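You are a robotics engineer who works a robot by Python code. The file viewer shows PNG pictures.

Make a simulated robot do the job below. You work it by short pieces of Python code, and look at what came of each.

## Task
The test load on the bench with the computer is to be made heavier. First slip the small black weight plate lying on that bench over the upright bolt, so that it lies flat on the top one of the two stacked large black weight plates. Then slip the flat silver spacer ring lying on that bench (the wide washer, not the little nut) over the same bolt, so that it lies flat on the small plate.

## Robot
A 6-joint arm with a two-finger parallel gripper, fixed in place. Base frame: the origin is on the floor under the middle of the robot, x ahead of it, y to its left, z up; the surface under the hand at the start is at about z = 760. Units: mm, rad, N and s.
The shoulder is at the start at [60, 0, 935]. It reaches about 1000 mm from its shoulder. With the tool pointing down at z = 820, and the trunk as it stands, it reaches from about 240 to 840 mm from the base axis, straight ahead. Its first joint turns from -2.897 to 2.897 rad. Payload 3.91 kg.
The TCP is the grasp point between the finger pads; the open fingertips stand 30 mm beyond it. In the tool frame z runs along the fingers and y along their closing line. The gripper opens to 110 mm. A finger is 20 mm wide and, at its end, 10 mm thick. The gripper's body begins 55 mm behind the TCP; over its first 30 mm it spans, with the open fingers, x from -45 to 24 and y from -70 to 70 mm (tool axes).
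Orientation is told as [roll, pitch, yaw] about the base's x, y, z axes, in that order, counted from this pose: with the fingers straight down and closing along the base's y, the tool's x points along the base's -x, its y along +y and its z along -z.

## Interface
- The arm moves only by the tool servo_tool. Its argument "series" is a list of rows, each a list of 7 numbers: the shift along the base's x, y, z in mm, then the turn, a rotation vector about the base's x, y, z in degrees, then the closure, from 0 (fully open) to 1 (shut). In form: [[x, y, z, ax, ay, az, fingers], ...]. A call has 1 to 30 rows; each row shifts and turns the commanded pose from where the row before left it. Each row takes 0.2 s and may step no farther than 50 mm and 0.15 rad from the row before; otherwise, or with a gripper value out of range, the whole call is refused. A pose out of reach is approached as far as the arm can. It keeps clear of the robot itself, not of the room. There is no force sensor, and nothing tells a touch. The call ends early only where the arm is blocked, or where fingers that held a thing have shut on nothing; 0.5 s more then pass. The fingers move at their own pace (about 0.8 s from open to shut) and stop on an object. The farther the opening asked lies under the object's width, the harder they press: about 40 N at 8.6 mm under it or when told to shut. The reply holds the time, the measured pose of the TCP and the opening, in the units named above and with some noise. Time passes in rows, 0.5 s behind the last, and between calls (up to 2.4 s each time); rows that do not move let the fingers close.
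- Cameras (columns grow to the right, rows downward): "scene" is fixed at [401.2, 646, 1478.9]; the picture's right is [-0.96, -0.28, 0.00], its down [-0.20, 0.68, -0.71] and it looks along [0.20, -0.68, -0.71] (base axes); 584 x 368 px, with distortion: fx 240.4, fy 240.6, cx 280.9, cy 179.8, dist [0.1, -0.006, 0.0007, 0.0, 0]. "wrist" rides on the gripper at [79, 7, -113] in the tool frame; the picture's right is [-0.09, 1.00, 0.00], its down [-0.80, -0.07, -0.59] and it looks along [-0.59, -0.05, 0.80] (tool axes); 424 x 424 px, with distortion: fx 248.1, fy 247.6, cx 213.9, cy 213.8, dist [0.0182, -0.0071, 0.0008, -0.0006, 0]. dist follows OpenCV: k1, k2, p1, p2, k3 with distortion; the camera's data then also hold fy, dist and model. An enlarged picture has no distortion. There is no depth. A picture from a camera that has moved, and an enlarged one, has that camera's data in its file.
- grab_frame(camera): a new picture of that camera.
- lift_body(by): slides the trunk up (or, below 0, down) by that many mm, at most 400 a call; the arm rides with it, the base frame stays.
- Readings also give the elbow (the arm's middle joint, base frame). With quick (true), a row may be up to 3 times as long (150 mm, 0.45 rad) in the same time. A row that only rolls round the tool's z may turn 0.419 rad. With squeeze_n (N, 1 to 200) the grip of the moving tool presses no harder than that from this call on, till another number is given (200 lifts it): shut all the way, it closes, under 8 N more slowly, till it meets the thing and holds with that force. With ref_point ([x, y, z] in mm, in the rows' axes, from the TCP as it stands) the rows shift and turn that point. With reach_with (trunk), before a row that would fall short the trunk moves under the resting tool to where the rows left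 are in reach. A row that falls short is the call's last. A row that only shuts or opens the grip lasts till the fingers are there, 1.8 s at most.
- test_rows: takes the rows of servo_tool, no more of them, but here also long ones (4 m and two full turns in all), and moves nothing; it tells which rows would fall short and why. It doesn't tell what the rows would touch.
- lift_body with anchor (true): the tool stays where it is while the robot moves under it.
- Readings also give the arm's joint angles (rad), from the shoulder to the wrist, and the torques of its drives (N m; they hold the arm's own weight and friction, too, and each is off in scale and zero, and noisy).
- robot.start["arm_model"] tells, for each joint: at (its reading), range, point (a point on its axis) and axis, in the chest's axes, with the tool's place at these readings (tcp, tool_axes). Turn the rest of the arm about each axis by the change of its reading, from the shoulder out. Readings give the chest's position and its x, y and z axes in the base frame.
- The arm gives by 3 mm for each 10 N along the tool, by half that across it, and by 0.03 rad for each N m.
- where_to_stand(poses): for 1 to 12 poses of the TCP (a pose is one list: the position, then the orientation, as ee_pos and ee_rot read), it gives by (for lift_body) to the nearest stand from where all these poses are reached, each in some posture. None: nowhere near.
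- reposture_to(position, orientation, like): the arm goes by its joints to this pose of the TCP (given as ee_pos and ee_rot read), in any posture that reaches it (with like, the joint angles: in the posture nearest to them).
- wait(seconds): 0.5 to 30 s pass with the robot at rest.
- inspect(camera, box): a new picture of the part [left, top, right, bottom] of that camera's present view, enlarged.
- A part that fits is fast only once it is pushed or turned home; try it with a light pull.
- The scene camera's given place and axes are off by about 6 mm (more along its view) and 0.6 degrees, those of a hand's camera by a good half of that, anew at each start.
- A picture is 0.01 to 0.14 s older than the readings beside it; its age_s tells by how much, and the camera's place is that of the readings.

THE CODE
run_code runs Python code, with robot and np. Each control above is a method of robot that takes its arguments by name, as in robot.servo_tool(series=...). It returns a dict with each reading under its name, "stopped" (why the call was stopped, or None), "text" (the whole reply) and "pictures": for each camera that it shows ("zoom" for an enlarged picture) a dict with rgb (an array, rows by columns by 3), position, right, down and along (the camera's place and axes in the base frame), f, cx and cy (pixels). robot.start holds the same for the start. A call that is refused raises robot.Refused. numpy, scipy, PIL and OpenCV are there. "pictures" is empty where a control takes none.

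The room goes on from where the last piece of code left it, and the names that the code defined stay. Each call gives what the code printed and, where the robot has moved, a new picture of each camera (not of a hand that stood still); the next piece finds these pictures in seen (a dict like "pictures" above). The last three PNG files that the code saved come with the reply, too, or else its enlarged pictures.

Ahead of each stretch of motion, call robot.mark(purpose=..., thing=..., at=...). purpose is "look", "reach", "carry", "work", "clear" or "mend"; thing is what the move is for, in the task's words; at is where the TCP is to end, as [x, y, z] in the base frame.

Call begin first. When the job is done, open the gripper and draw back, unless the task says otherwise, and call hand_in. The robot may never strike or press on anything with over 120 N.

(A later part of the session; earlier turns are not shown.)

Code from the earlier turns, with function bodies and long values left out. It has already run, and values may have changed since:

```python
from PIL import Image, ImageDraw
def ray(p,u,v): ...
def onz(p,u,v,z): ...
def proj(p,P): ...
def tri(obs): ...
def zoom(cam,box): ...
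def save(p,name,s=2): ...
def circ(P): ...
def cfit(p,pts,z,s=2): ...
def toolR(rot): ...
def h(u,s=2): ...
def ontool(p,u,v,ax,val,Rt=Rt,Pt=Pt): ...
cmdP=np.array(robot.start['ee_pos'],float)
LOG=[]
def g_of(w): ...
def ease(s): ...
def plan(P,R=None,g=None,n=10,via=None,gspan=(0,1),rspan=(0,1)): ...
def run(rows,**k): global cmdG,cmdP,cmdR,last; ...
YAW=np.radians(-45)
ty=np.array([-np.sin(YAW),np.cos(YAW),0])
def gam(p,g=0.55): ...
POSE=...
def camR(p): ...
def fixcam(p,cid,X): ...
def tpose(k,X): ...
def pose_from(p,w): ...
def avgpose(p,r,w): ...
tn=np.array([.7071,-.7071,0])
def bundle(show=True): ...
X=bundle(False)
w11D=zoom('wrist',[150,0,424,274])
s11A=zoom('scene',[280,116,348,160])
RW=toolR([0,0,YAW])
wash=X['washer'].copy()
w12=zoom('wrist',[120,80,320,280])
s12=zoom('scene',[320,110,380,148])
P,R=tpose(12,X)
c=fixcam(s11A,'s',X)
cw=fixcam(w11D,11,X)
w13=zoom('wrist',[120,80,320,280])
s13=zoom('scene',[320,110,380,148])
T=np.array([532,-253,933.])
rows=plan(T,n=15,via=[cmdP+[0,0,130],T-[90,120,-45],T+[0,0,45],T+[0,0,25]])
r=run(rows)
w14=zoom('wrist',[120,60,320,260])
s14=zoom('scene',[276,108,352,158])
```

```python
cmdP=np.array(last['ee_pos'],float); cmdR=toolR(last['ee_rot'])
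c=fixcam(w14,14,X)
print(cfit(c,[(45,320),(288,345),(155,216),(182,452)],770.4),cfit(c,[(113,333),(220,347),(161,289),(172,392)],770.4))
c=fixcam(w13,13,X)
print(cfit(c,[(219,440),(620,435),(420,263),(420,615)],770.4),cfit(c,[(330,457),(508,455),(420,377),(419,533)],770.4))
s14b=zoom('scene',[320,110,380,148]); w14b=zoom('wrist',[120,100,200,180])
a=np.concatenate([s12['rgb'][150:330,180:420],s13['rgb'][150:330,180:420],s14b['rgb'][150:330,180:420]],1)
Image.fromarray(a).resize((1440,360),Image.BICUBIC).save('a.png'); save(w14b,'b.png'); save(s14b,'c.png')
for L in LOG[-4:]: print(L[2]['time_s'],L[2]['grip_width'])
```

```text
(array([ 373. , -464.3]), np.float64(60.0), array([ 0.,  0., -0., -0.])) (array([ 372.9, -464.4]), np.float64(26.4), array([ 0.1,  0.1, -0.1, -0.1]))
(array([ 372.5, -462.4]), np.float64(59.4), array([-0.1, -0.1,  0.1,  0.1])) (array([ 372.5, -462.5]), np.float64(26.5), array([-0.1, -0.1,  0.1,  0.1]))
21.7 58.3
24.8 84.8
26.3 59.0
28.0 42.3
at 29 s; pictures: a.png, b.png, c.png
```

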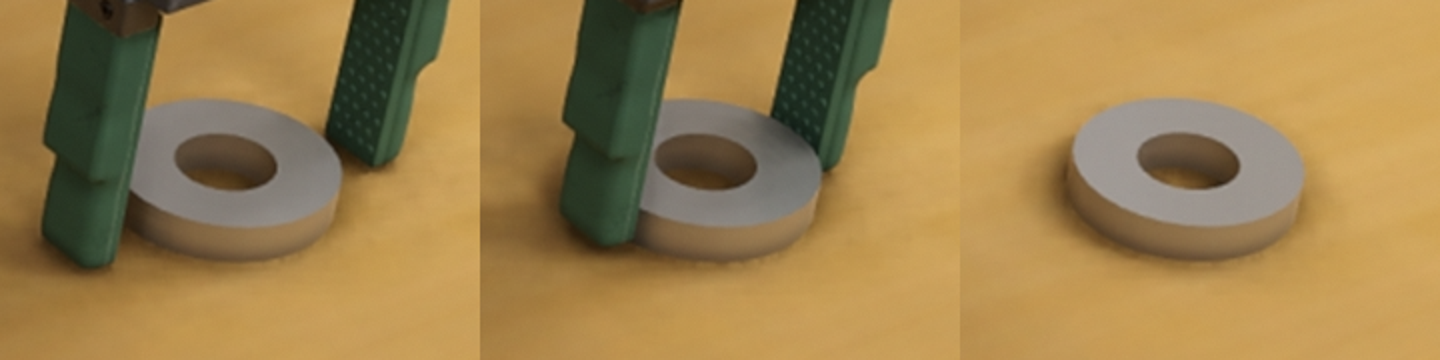

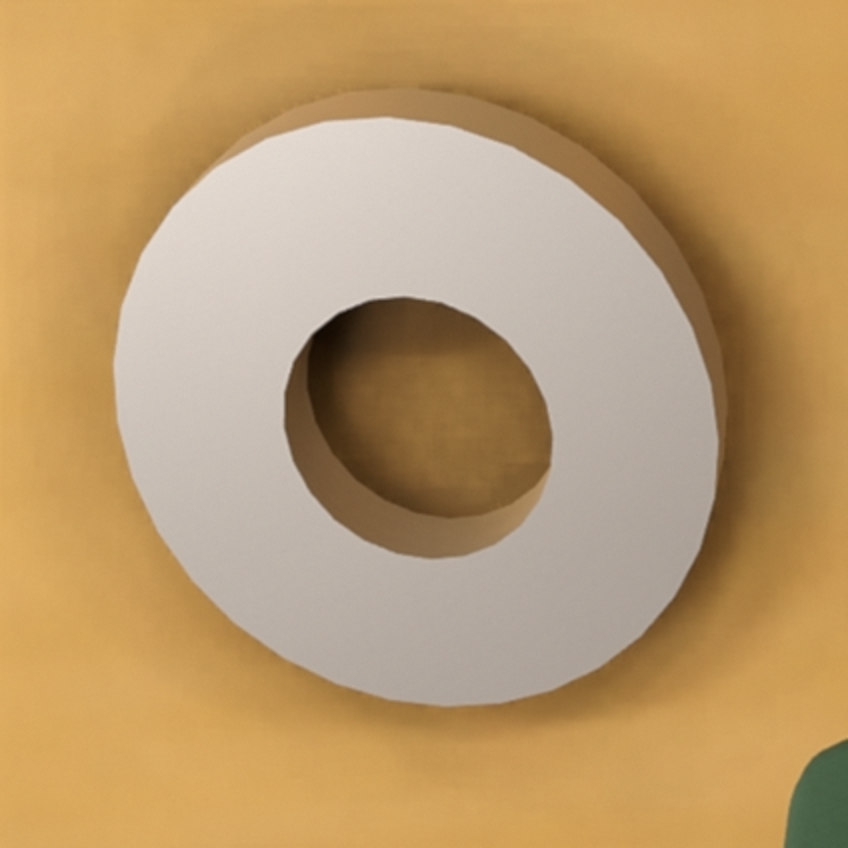

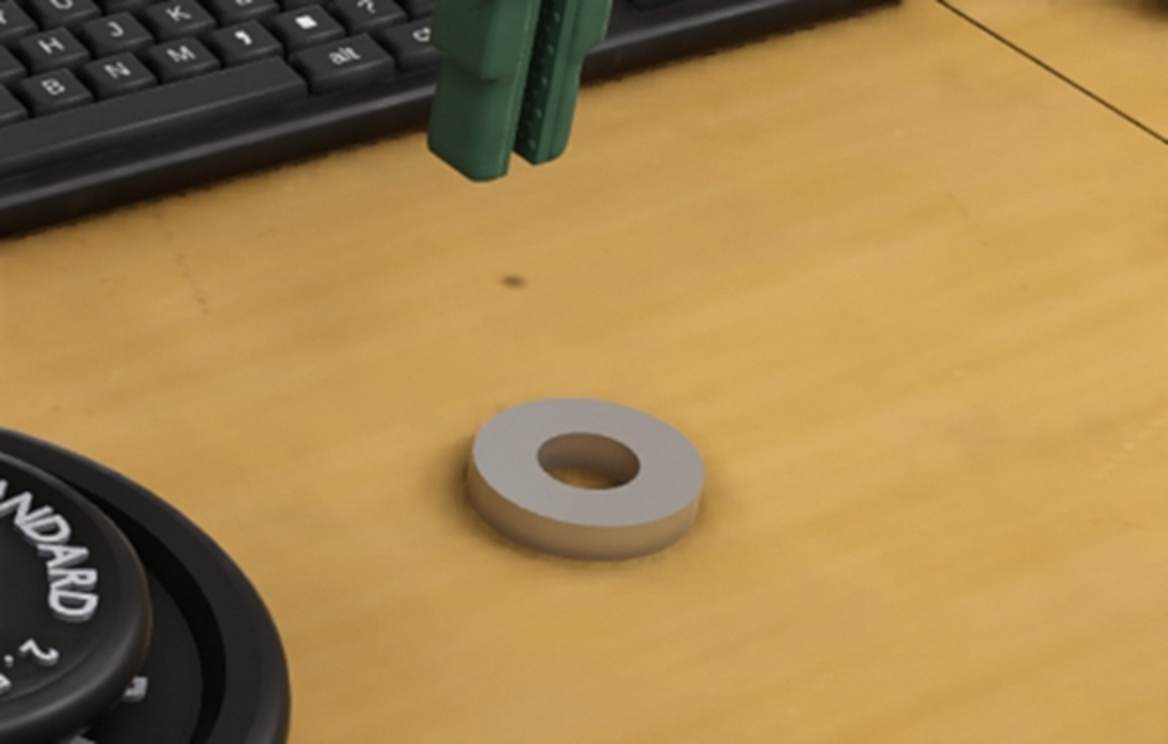

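```python
cmdP=POSE[14][0].copy(); cmdR=POSE[14][1].copy()
T=np.array([372.4,-463.4,790.0])
cmdG=g_of(80)
rows=plan(T,RW,g_of(80),n=10,via=[T+[0,0,95],T+[0,0,50]]); print(np.round(np.cumsum(np.array(rows)[:,:3],0)+cmdP,1))
robot.mark(purpose='mend',thing='flat silver spacer ring',at=T.round(0).tolist())
r=run(rows,squeeze_n=200)
w15=zoom('wrist',[120,80,320,280]); s15=zoom('scene',[320,110,380,148]); POSE[15]=avgpose(w15,r,r['grip_width']); print(POSE[15][0])
save(w15,'a.png'); save(s15,'b.png')
```

```text
[[ 408.6 -416.8  912.1]
 [ 402.5 -424.7  906.7]
 [ 394.  -435.6  897.2]
 [ 385.1 -447.   882.9]
 [ 378.2 -455.9  863.8]
 [ 374.3 -460.9  842.6]
 [ 372.8 -462.9  822.4]
 [ 372.4 -463.3  805.6]
 [ 372.4 -463.4  794.2]
 [ 372.4 -463.4  790. ]]
time_s: 31.7
ee_pos: [371.6, -462.8, 790.4]
ee_rot: [0.002, 0.0, -0.786]
grip_width: 80.2
joint angles: [0.862, 0.866, 0.0, 1.347, 0.003, 0.929, -0.079]
joint torques: [-0.81, -21.33, 0.11, -6.74, -0.97, -0.27, 0.18]
elbow: [253.6, -225.3, 1252.4]
joints allow a turn about the tool's z of: [2.967, -2.793]
trunk travel left (down, up): [-350.0, 190.0]
chest position: [0.9, -0.3, 935.3]
chest axes: [[1.0, 0.0, -0.0008], [0.0, 1.0, 0.0016], [0.0008, -0.0016, 1.0]]
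stopped None cmd [ 372.4 -463.4  790. ] [ 0.     0.    -0.785]
[ 371.82551264 -462.69621716  790.50518942]
at 32 s; pictures: scene, wrist, a.png, b.png
```

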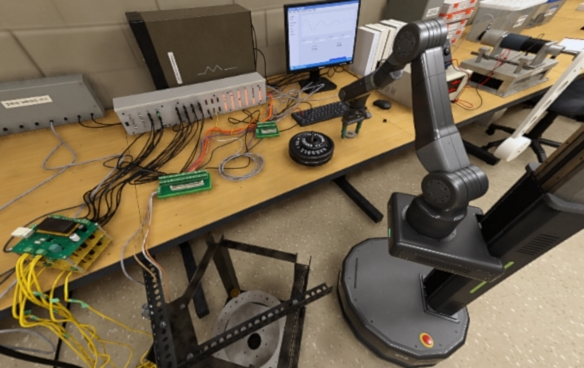

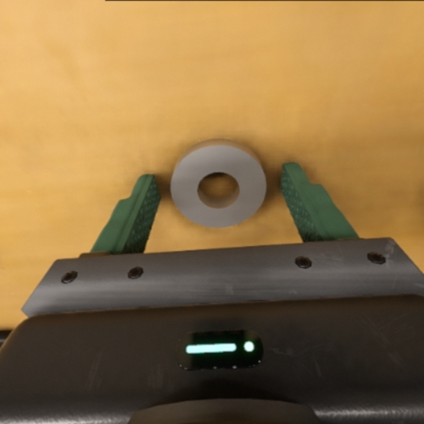

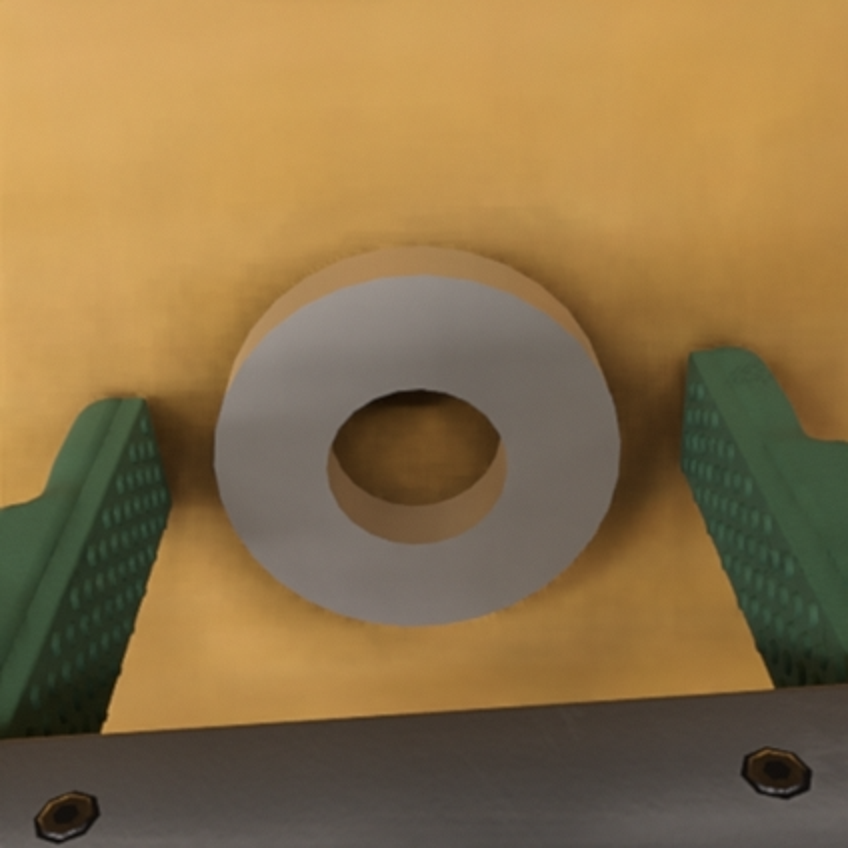

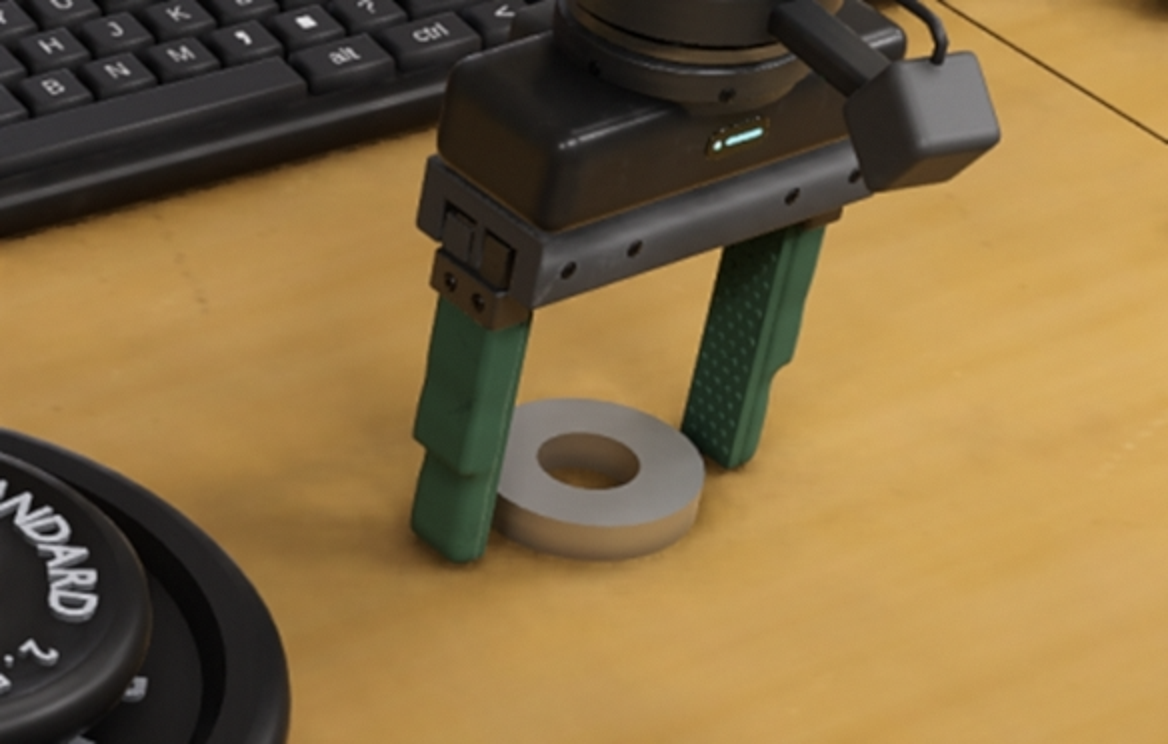

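```python
r=run([[0,0,0,0,0,0,1.0]]*4)
w16=zoom('wrist',[120,80,320,280]); s16=zoom('scene',[320,110,380,148]); POSE[16]=avgpose(w16,r,r['grip_width']); print(POSE[16][0])
save(w16,'a.png')
robot.mark(purpose='carry',thing='flat silver spacer ring',at=[532,-253,877])
r=run(plan(cmdP+[0,0,14],n=4))
w17=zoom('wrist',[120,80,320,280]); s17=zoom('scene',[320,110,380,148]); POSE[17]=avgpose(w17,r,r['grip_width']); print(POSE[17][0])
save(w17,'b.png'); save(s17,'c.png')
```

```text
time_s: 33.0
ee_pos: [371.9, -463.2, 790.7]
ee_rot: [-0.002, 0.002, -0.784]
grip_width: 58.7
joint angles: [0.86, 0.864, 0.0, 1.349, -0.002, 0.925, -0.075]
joint torques: [-0.47, -21.32, -0.3, -7.37, -0.99, -0.12, 0.11]
elbow: [249.6, -222.0, 1254.8]
joints allow a turn about the tool's z of: [2.967, -2.793]
trunk travel left (down, up): [-350.0, 190.0]
chest position: [0.9, -0.4, 935.3]
chest axes: [[1.0, 0.0, -0.0008], [0.0, 1.0, 0.0017], [0.0008, -0.0017, 1.0]]
stopped None cmd [ 372.4 -463.4  790. ] [ 0.     0.    -0.785]
[ 372.25721375 -462.53901328  790.70124756]
time_s: 34.0
ee_pos: [371.2, -463.8, 803.5]
ee_rot: [-0.002, 0.002, -0.784]
grip_width: 58.7
joint angles: [0.86, 0.841, 0.0, 1.347, -0.002, 0.951, -0.075]
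joint torques: [-0.29, -20.4, -0.38, -7.82, -0.97, -0.03, 0.16]
elbow: [246.3, -219.5, 1260.0]
joints allow a turn about the tool's z of: [2.967, -2.793]
trunk travel left (down, up): [-350.0, 190.0]
chest position: [0.9, -0.3, 935.3]
chest axes: [[1.0, 0.0, -0.0007], [0.0, 1.0, 0.0016], [0.0007, -0.0016, 1.0]]
stopped None cmd [ 372.4 -463.4  804. ] [ 0.     0.    -0.785]
[ 371.48967394 -463.00041483  803.78940525]
at 34 s; pictures: scene, wrist, a.png, b.png, c.png
```

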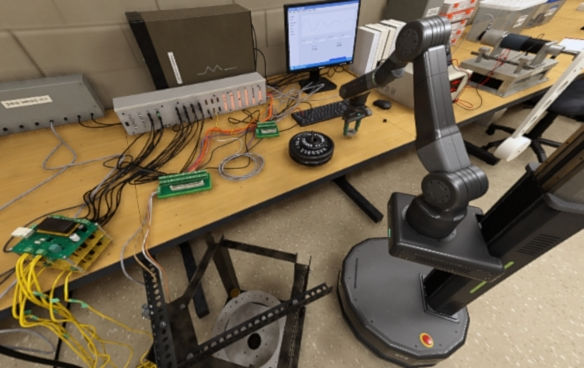

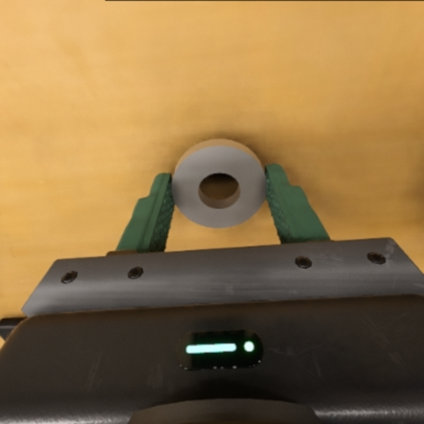

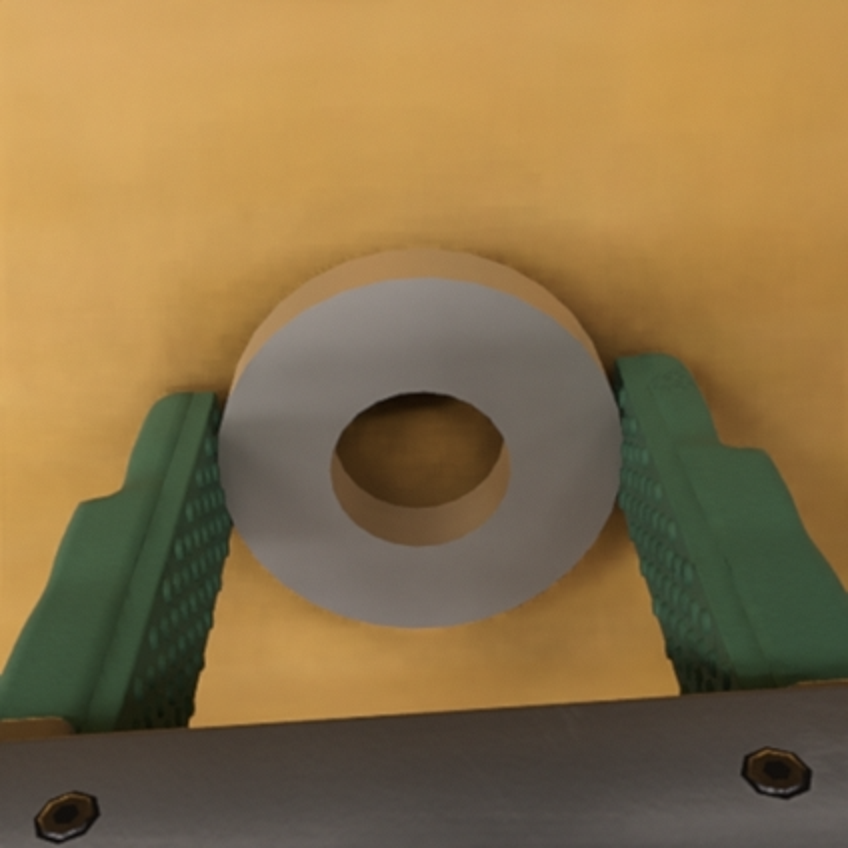

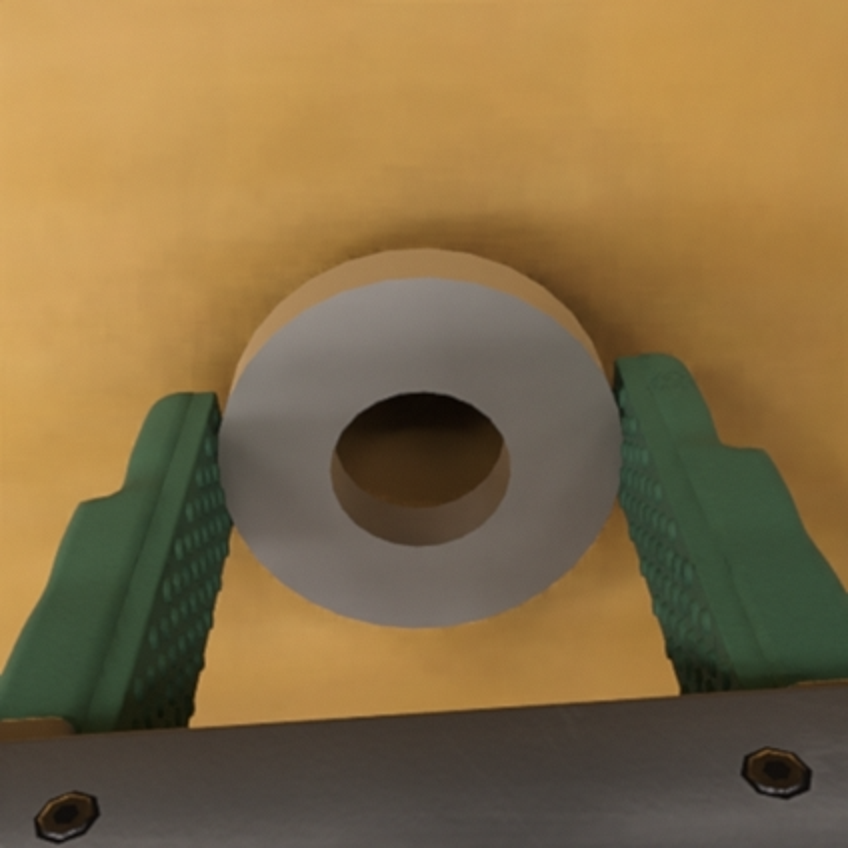

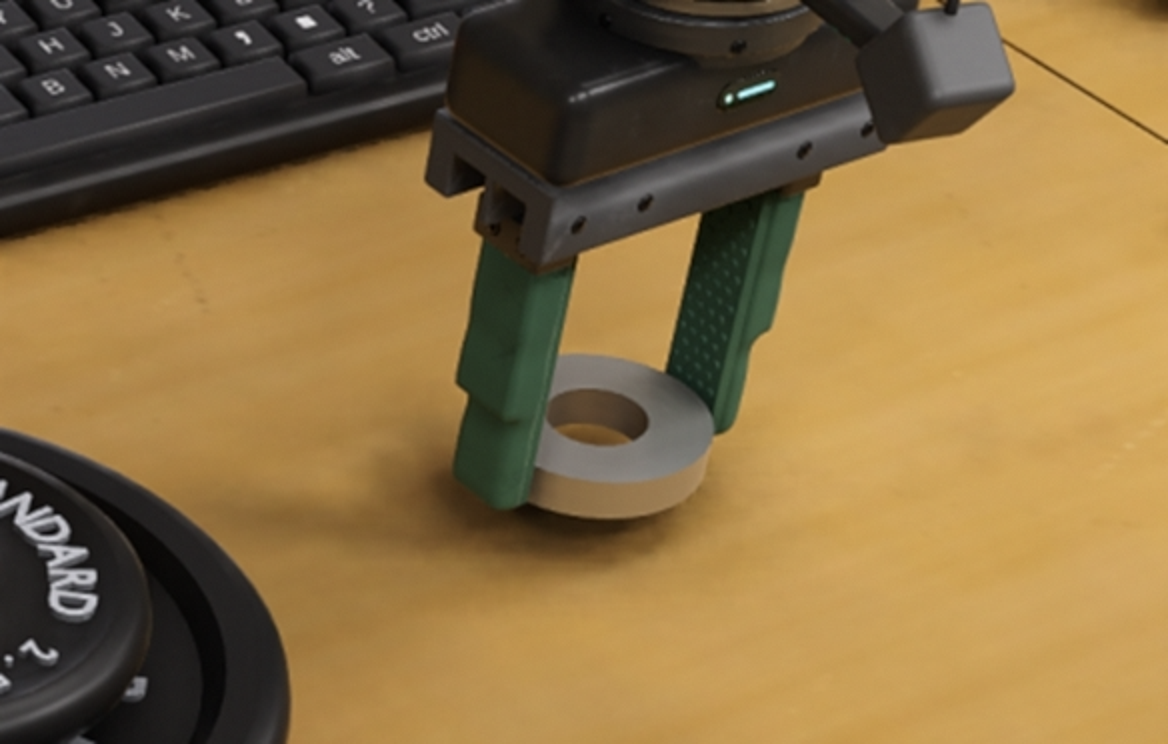

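```python
T=np.array([532.5,-253,932.])
rows=plan(T,n=17,via=[cmdP+[0,0,110],T-[90,120,-35],T+[0,0,35],T+[0,0,22]]); print(np.round(np.cumsum(np.array(rows)[:,:3],0)+cmdP,1)[-7:])
r=run(rows)
w18=zoom('wrist',[120,80,320,280]); s18=zoom('scene',[276,108,352,158]); POSE[18]=avgpose(w18,r,r['grip_width']); print(POSE[18][0])
save(gam(w18,.7),'a.png'); save(gam(s18,.7),'b.png')
```

```text
[[ 479.7 -322.9  952. ]
 [ 496.  -301.3  955. ]
 [ 510.6 -282.1  955.2]
 [ 522.7 -266.1  952.4]
 [ 530.7 -255.4  944.9]
 [ 532.5 -253.   935.5]
 [ 532.5 -253.   932. ]]
time_s: 38.6
ee_pos: [530.8, -253.0, 932.3]
ee_rot: [-0.001, -0.001, -0.786]
grip_width: 58.7
joint angles: [0.37, 0.623, 0.0, 1.312, -0.002, 1.204, 0.415]
joint torques: [-0.14, -17.84, -1.01, -8.7, -1.07, -0.18, 0.13]
elbow: [256.8, -74.0, 1314.6]
joints allow a turn about the tool's z of: [2.443, -3.316]
trunk travel left (down, up): [-350.0, 190.0]
chest position: [1.0, -1.4, 934.8]
chest axes: [[1.0, 0.0, -0.0011], [0.0, 1.0, 0.0008], [0.0011, -0.0008, 1.0]]
stopped None cmd [ 532.5 -253.   932. ] [ 0.     0.    -0.785]
[ 530.42210478 -252.3801669   933.12499656]
at 39 s; pictures: scene, wrist, a.png, b.png
```

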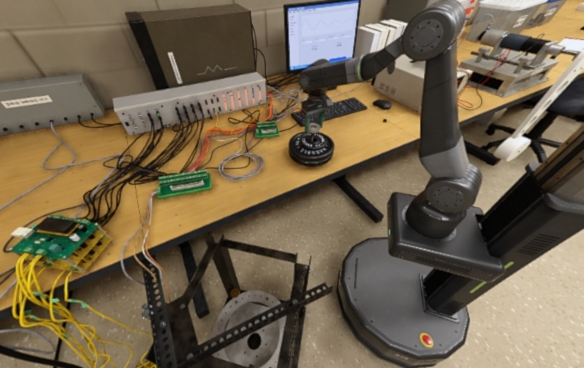

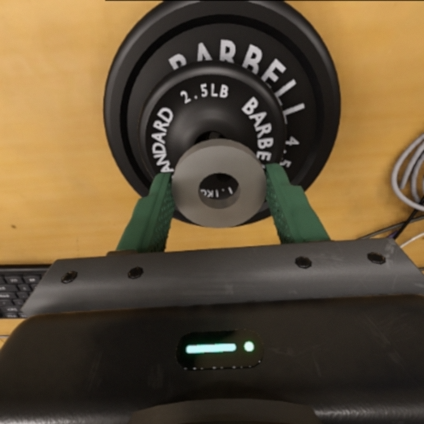

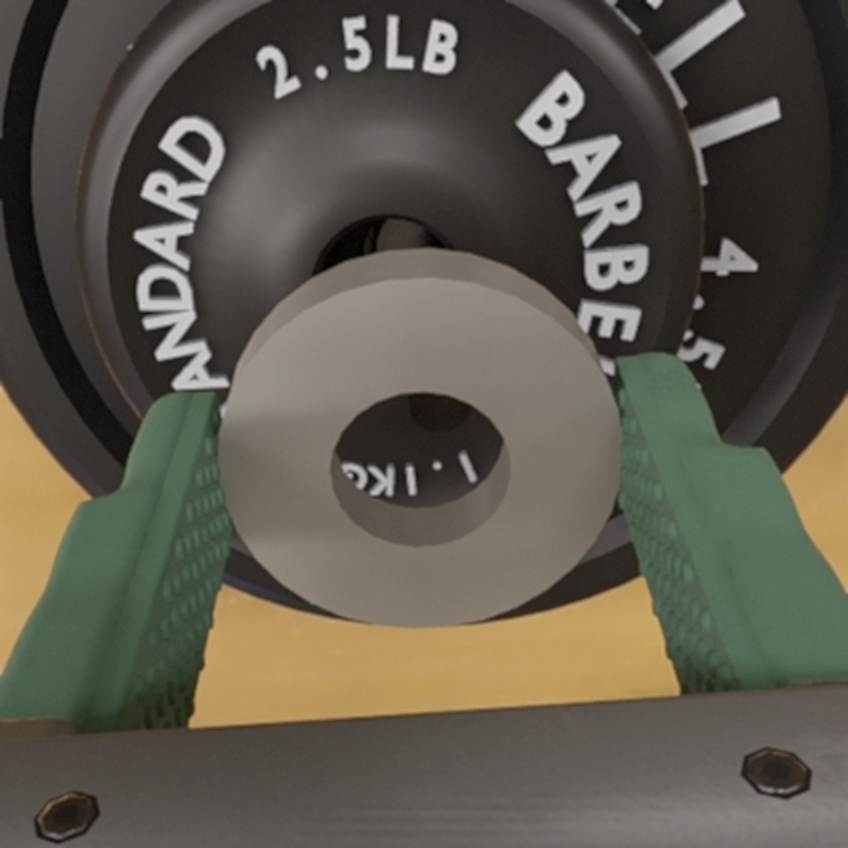

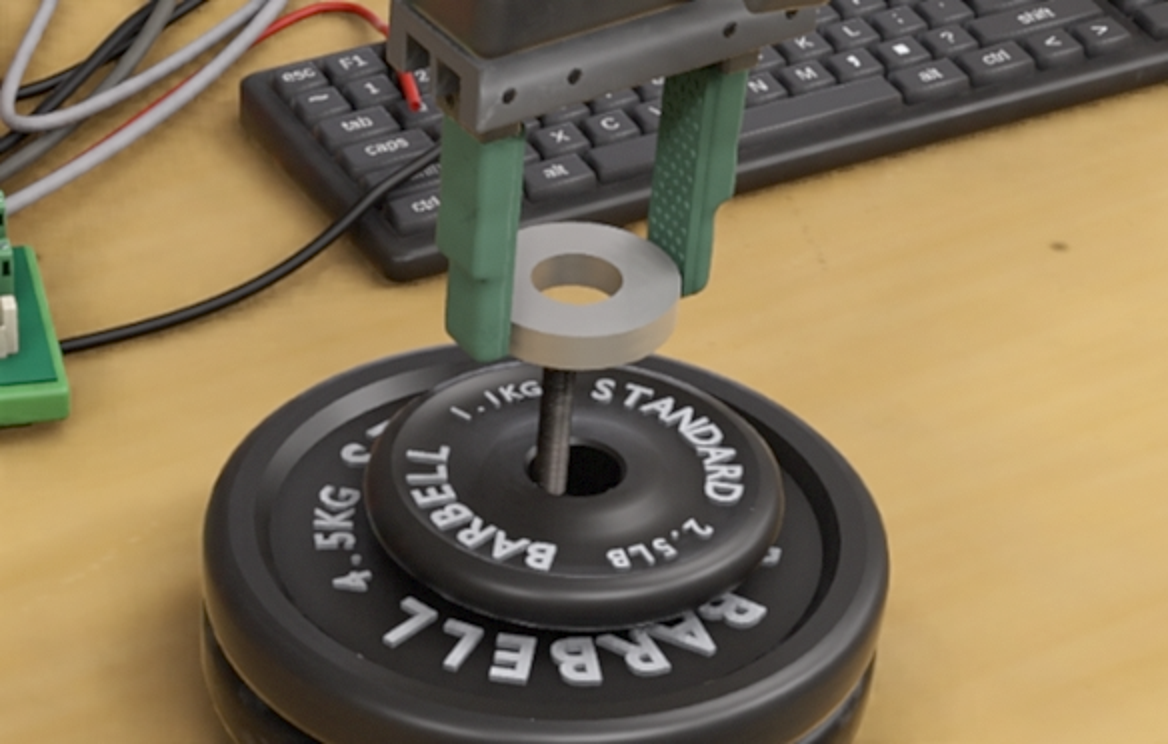

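```python
c=fixcam(w18,18,X); print(cfit(c,[(410,405),(442,432),(473,405)],893),cfit(c,[(331,470),(510,468),(421,392),(420,546)],POSE[18][0][2]-20.5))
r=run(plan(cmdP+[1.0,-.3,-56.8],n=9,via=[cmdP+[1,-.3,-8]]))
w19=zoom('wrist',[120,80,320,280]); s19=zoom('scene',[280,116,348,160]); POSE[19]=avgpose(w19,r,r['grip_width']); print(POSE[19][0])
save(gam(w19,.7),'a.png'); save(gam(s19,.7),'b.png')
```

```text
(array([ 533.9, -250.4]), np.float64(10.3), array([-0., -0.,  0.])) (array([ 531.8, -253.6]), np.float64(26.6), array([-0., -0.,  0.,  0.]))
time_s: 40.7
ee_pos: [531.7, -254.1, 876.4]
ee_rot: [0.002, 0.001, -0.785]
grip_width: 58.7
joint angles: [0.372, 0.696, 0.0, 1.368, 0.0, 1.075, 0.414]
joint torques: [-1.38, -16.13, -0.28, -7.44, -0.61, -0.37, 0.24]
elbow: [279.8, -86.1, 1298.1]
joints allow a turn about the tool's z of: [2.443, -3.316]
trunk travel left (down, up): [-350.0, 190.0]
chest position: [0.8, -1.4, 935.0]
chest axes: [[1.0, 0.0, -0.0009], [0.0, 1.0, 0.0007], [0.0009, -0.0007, 1.0]]
stopped None cmd [ 533.5 -253.3  875.2] [ 0.     0.    -0.785]
[ 531.98992419 -253.56126318  877.29101184]
at 41 s; pictures: scene, wrist, a.png, b.png
```

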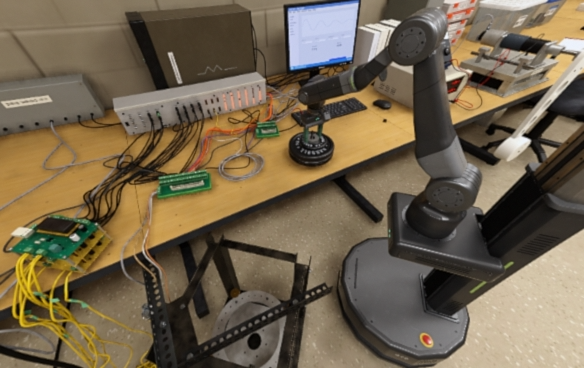

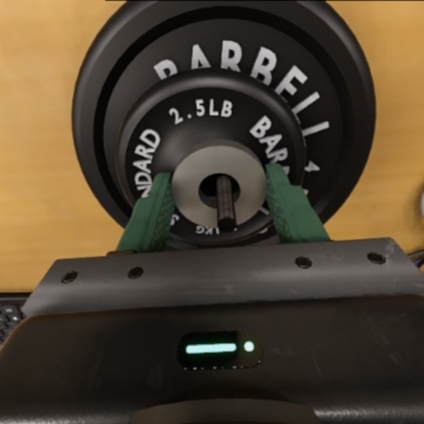

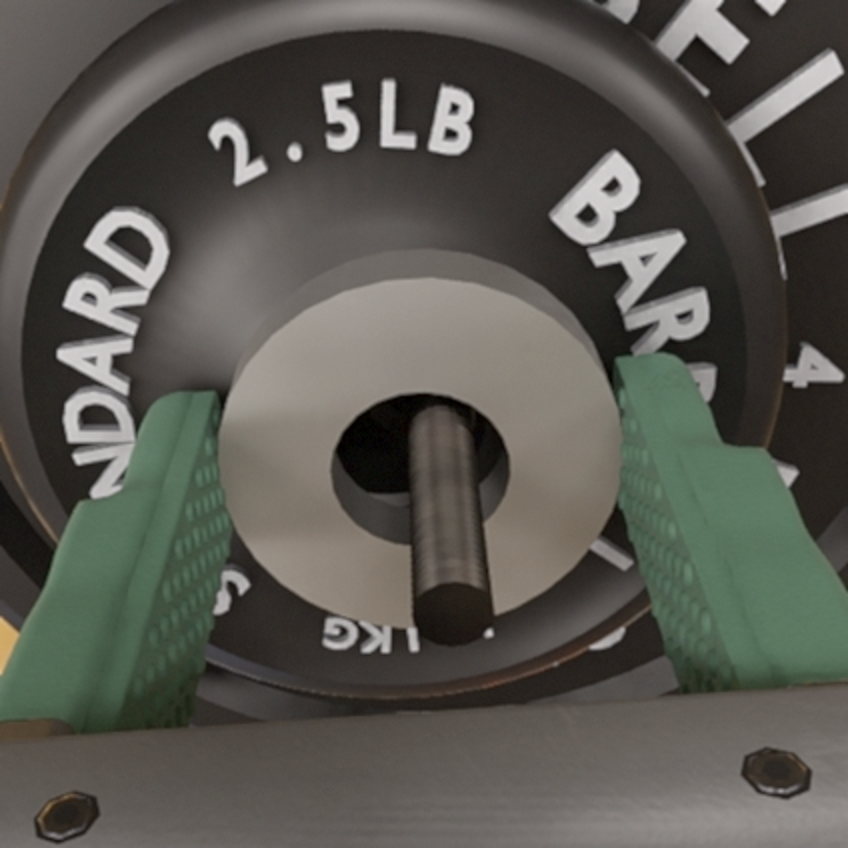

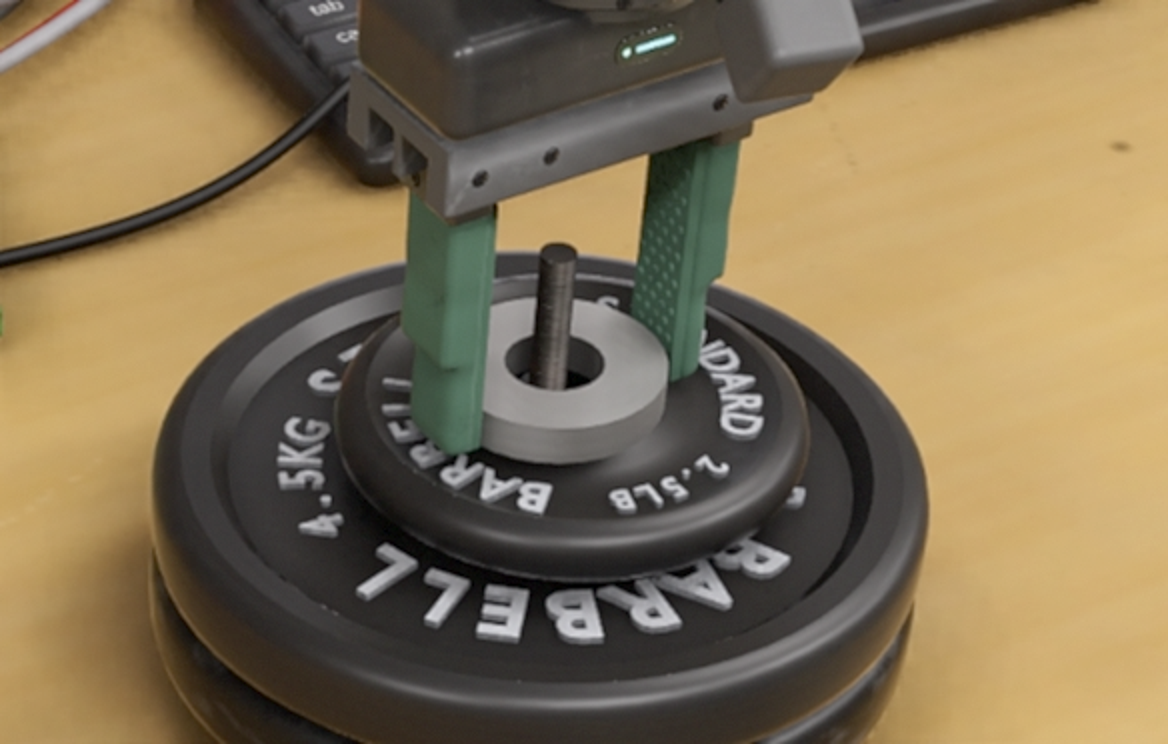

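```python
T=cmdP+[0,0,135]-tn*20
robot.mark(purpose='clear',thing='flat silver spacer ring',at=T.round(0).tolist())
g=g_of(72); cmdG=g
rows=[[0,0,0,0,0,0,g]]+plan(T,g=0.0,n=9,via=[cmdP+[0,0,70],cmdP+[0,0,100]],gspan=(.1,.7))
r=run(rows)
w20=zoom('wrist',[130,50,300,220]); s20=zoom('scene',[280,120,348,164]); s21=zoom('scene',[240,80,420,194]); POSE[20]=avgpose(w20,r,r['grip_width'])
save(gam(w20,.7),'a.png'); save(gam(s20,.7),'b.png'); save(s21,'c.png')
```

```text
time_s: 43.6
ee_pos: [517.1, -239.5, 1011.1]
ee_rot: [0.001, 0.002, -0.785]
grip_width: 107.6
joint angles: [0.354, 0.513, 0.0, 1.25, 0.002, 1.382, 0.429]
joint torques: [-0.66, -16.22, -0.48, -9.94, -1.1, -0.07, 0.15]
elbow: [216.4, -58.3, 1334.9]
joints allow a turn about the tool's z of: [2.443, -3.316]
trunk travel left (down, up): [-350.0, 190.0]
chest position: [0.9, -1.3, 934.8]
chest axes: [[1.0, 0.0, -0.001], [0.0, 1.0, 0.0007], [0.001, -0.0007, 1.0]]
stopped None cmd [ 519.4 -239.2 1010.2] [ 0.     0.    -0.785]
at 44 s; pictures: scene, wrist, a.png, b.png, c.png
```

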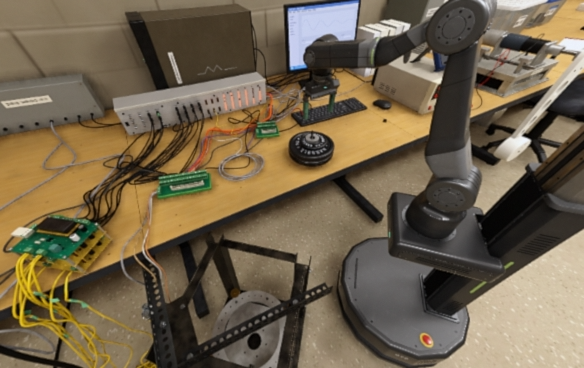

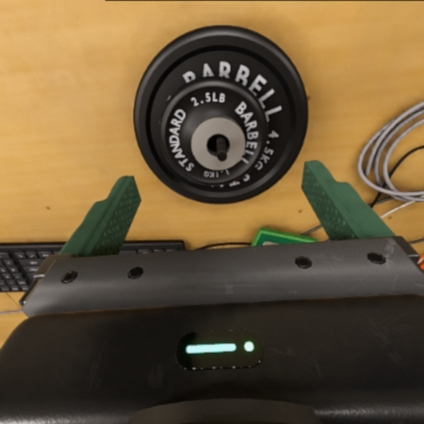

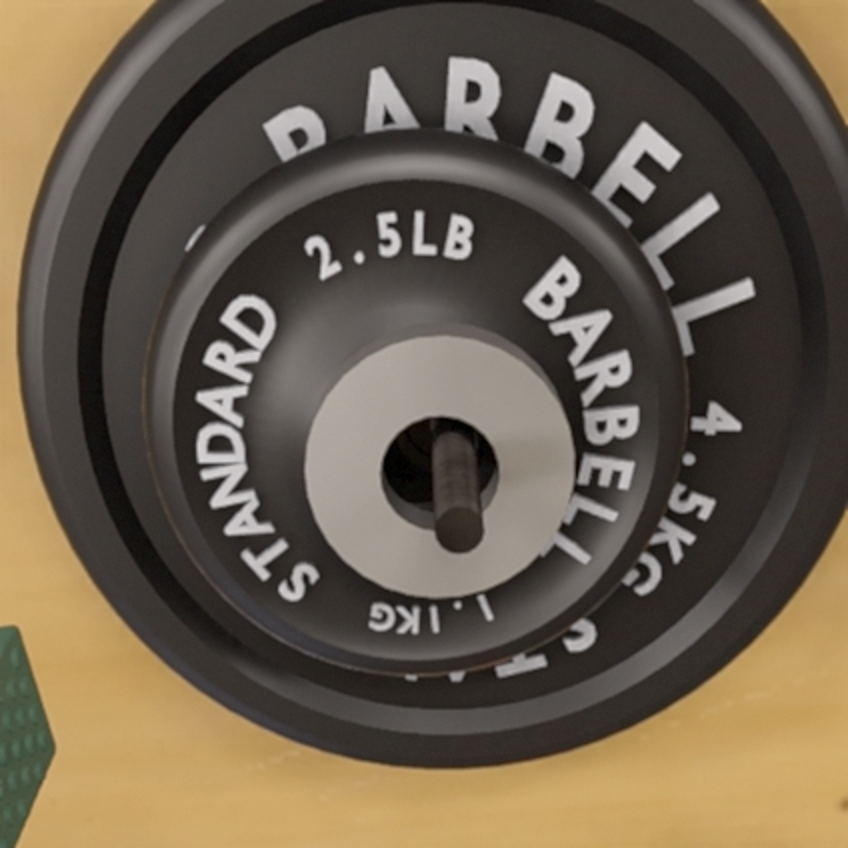

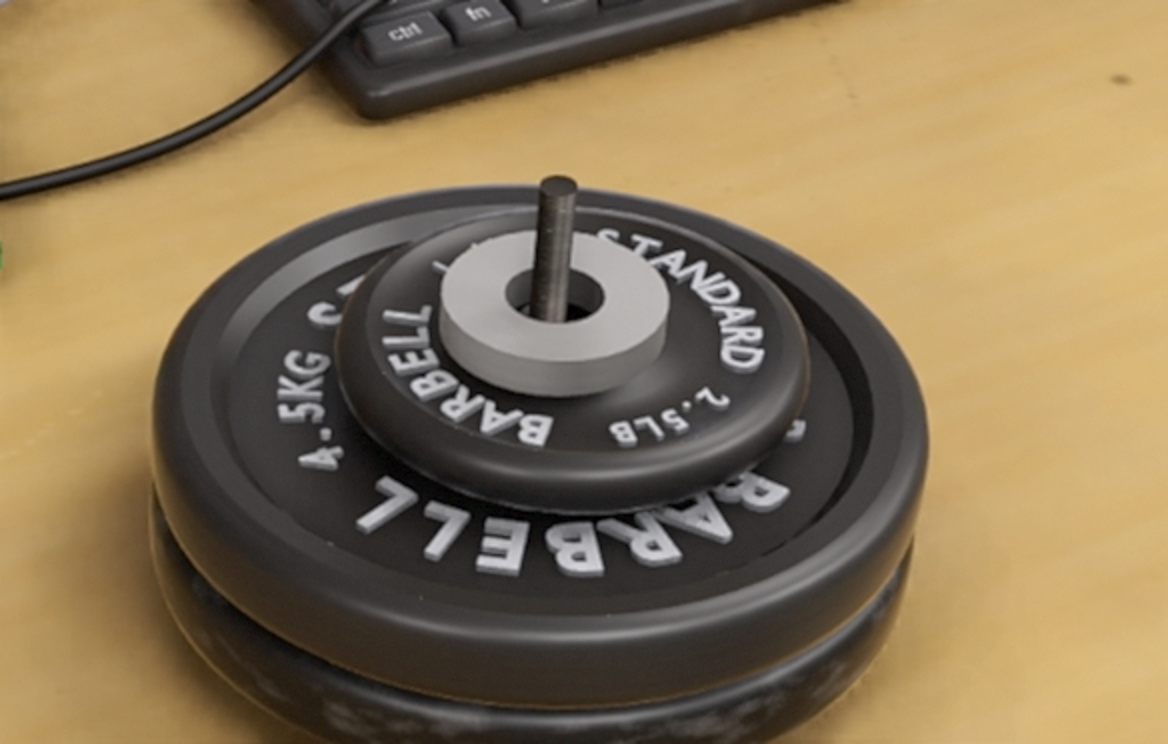

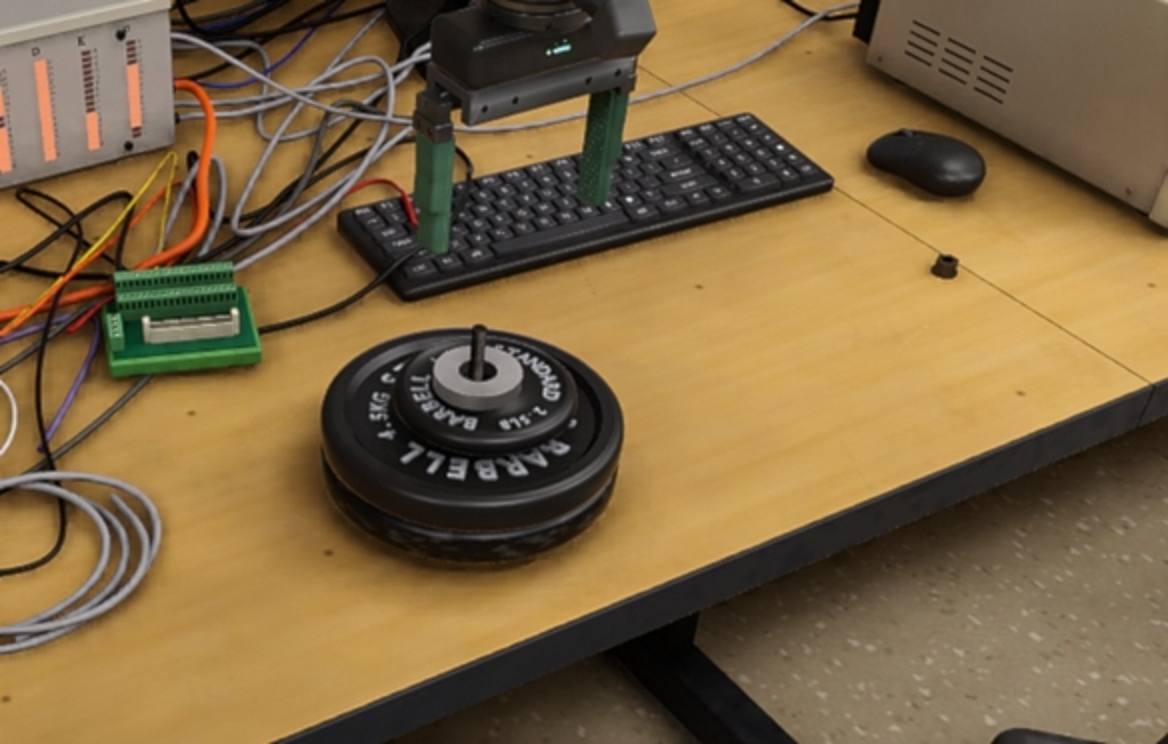

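Request:
hand_in()

```text
Handed in.
```

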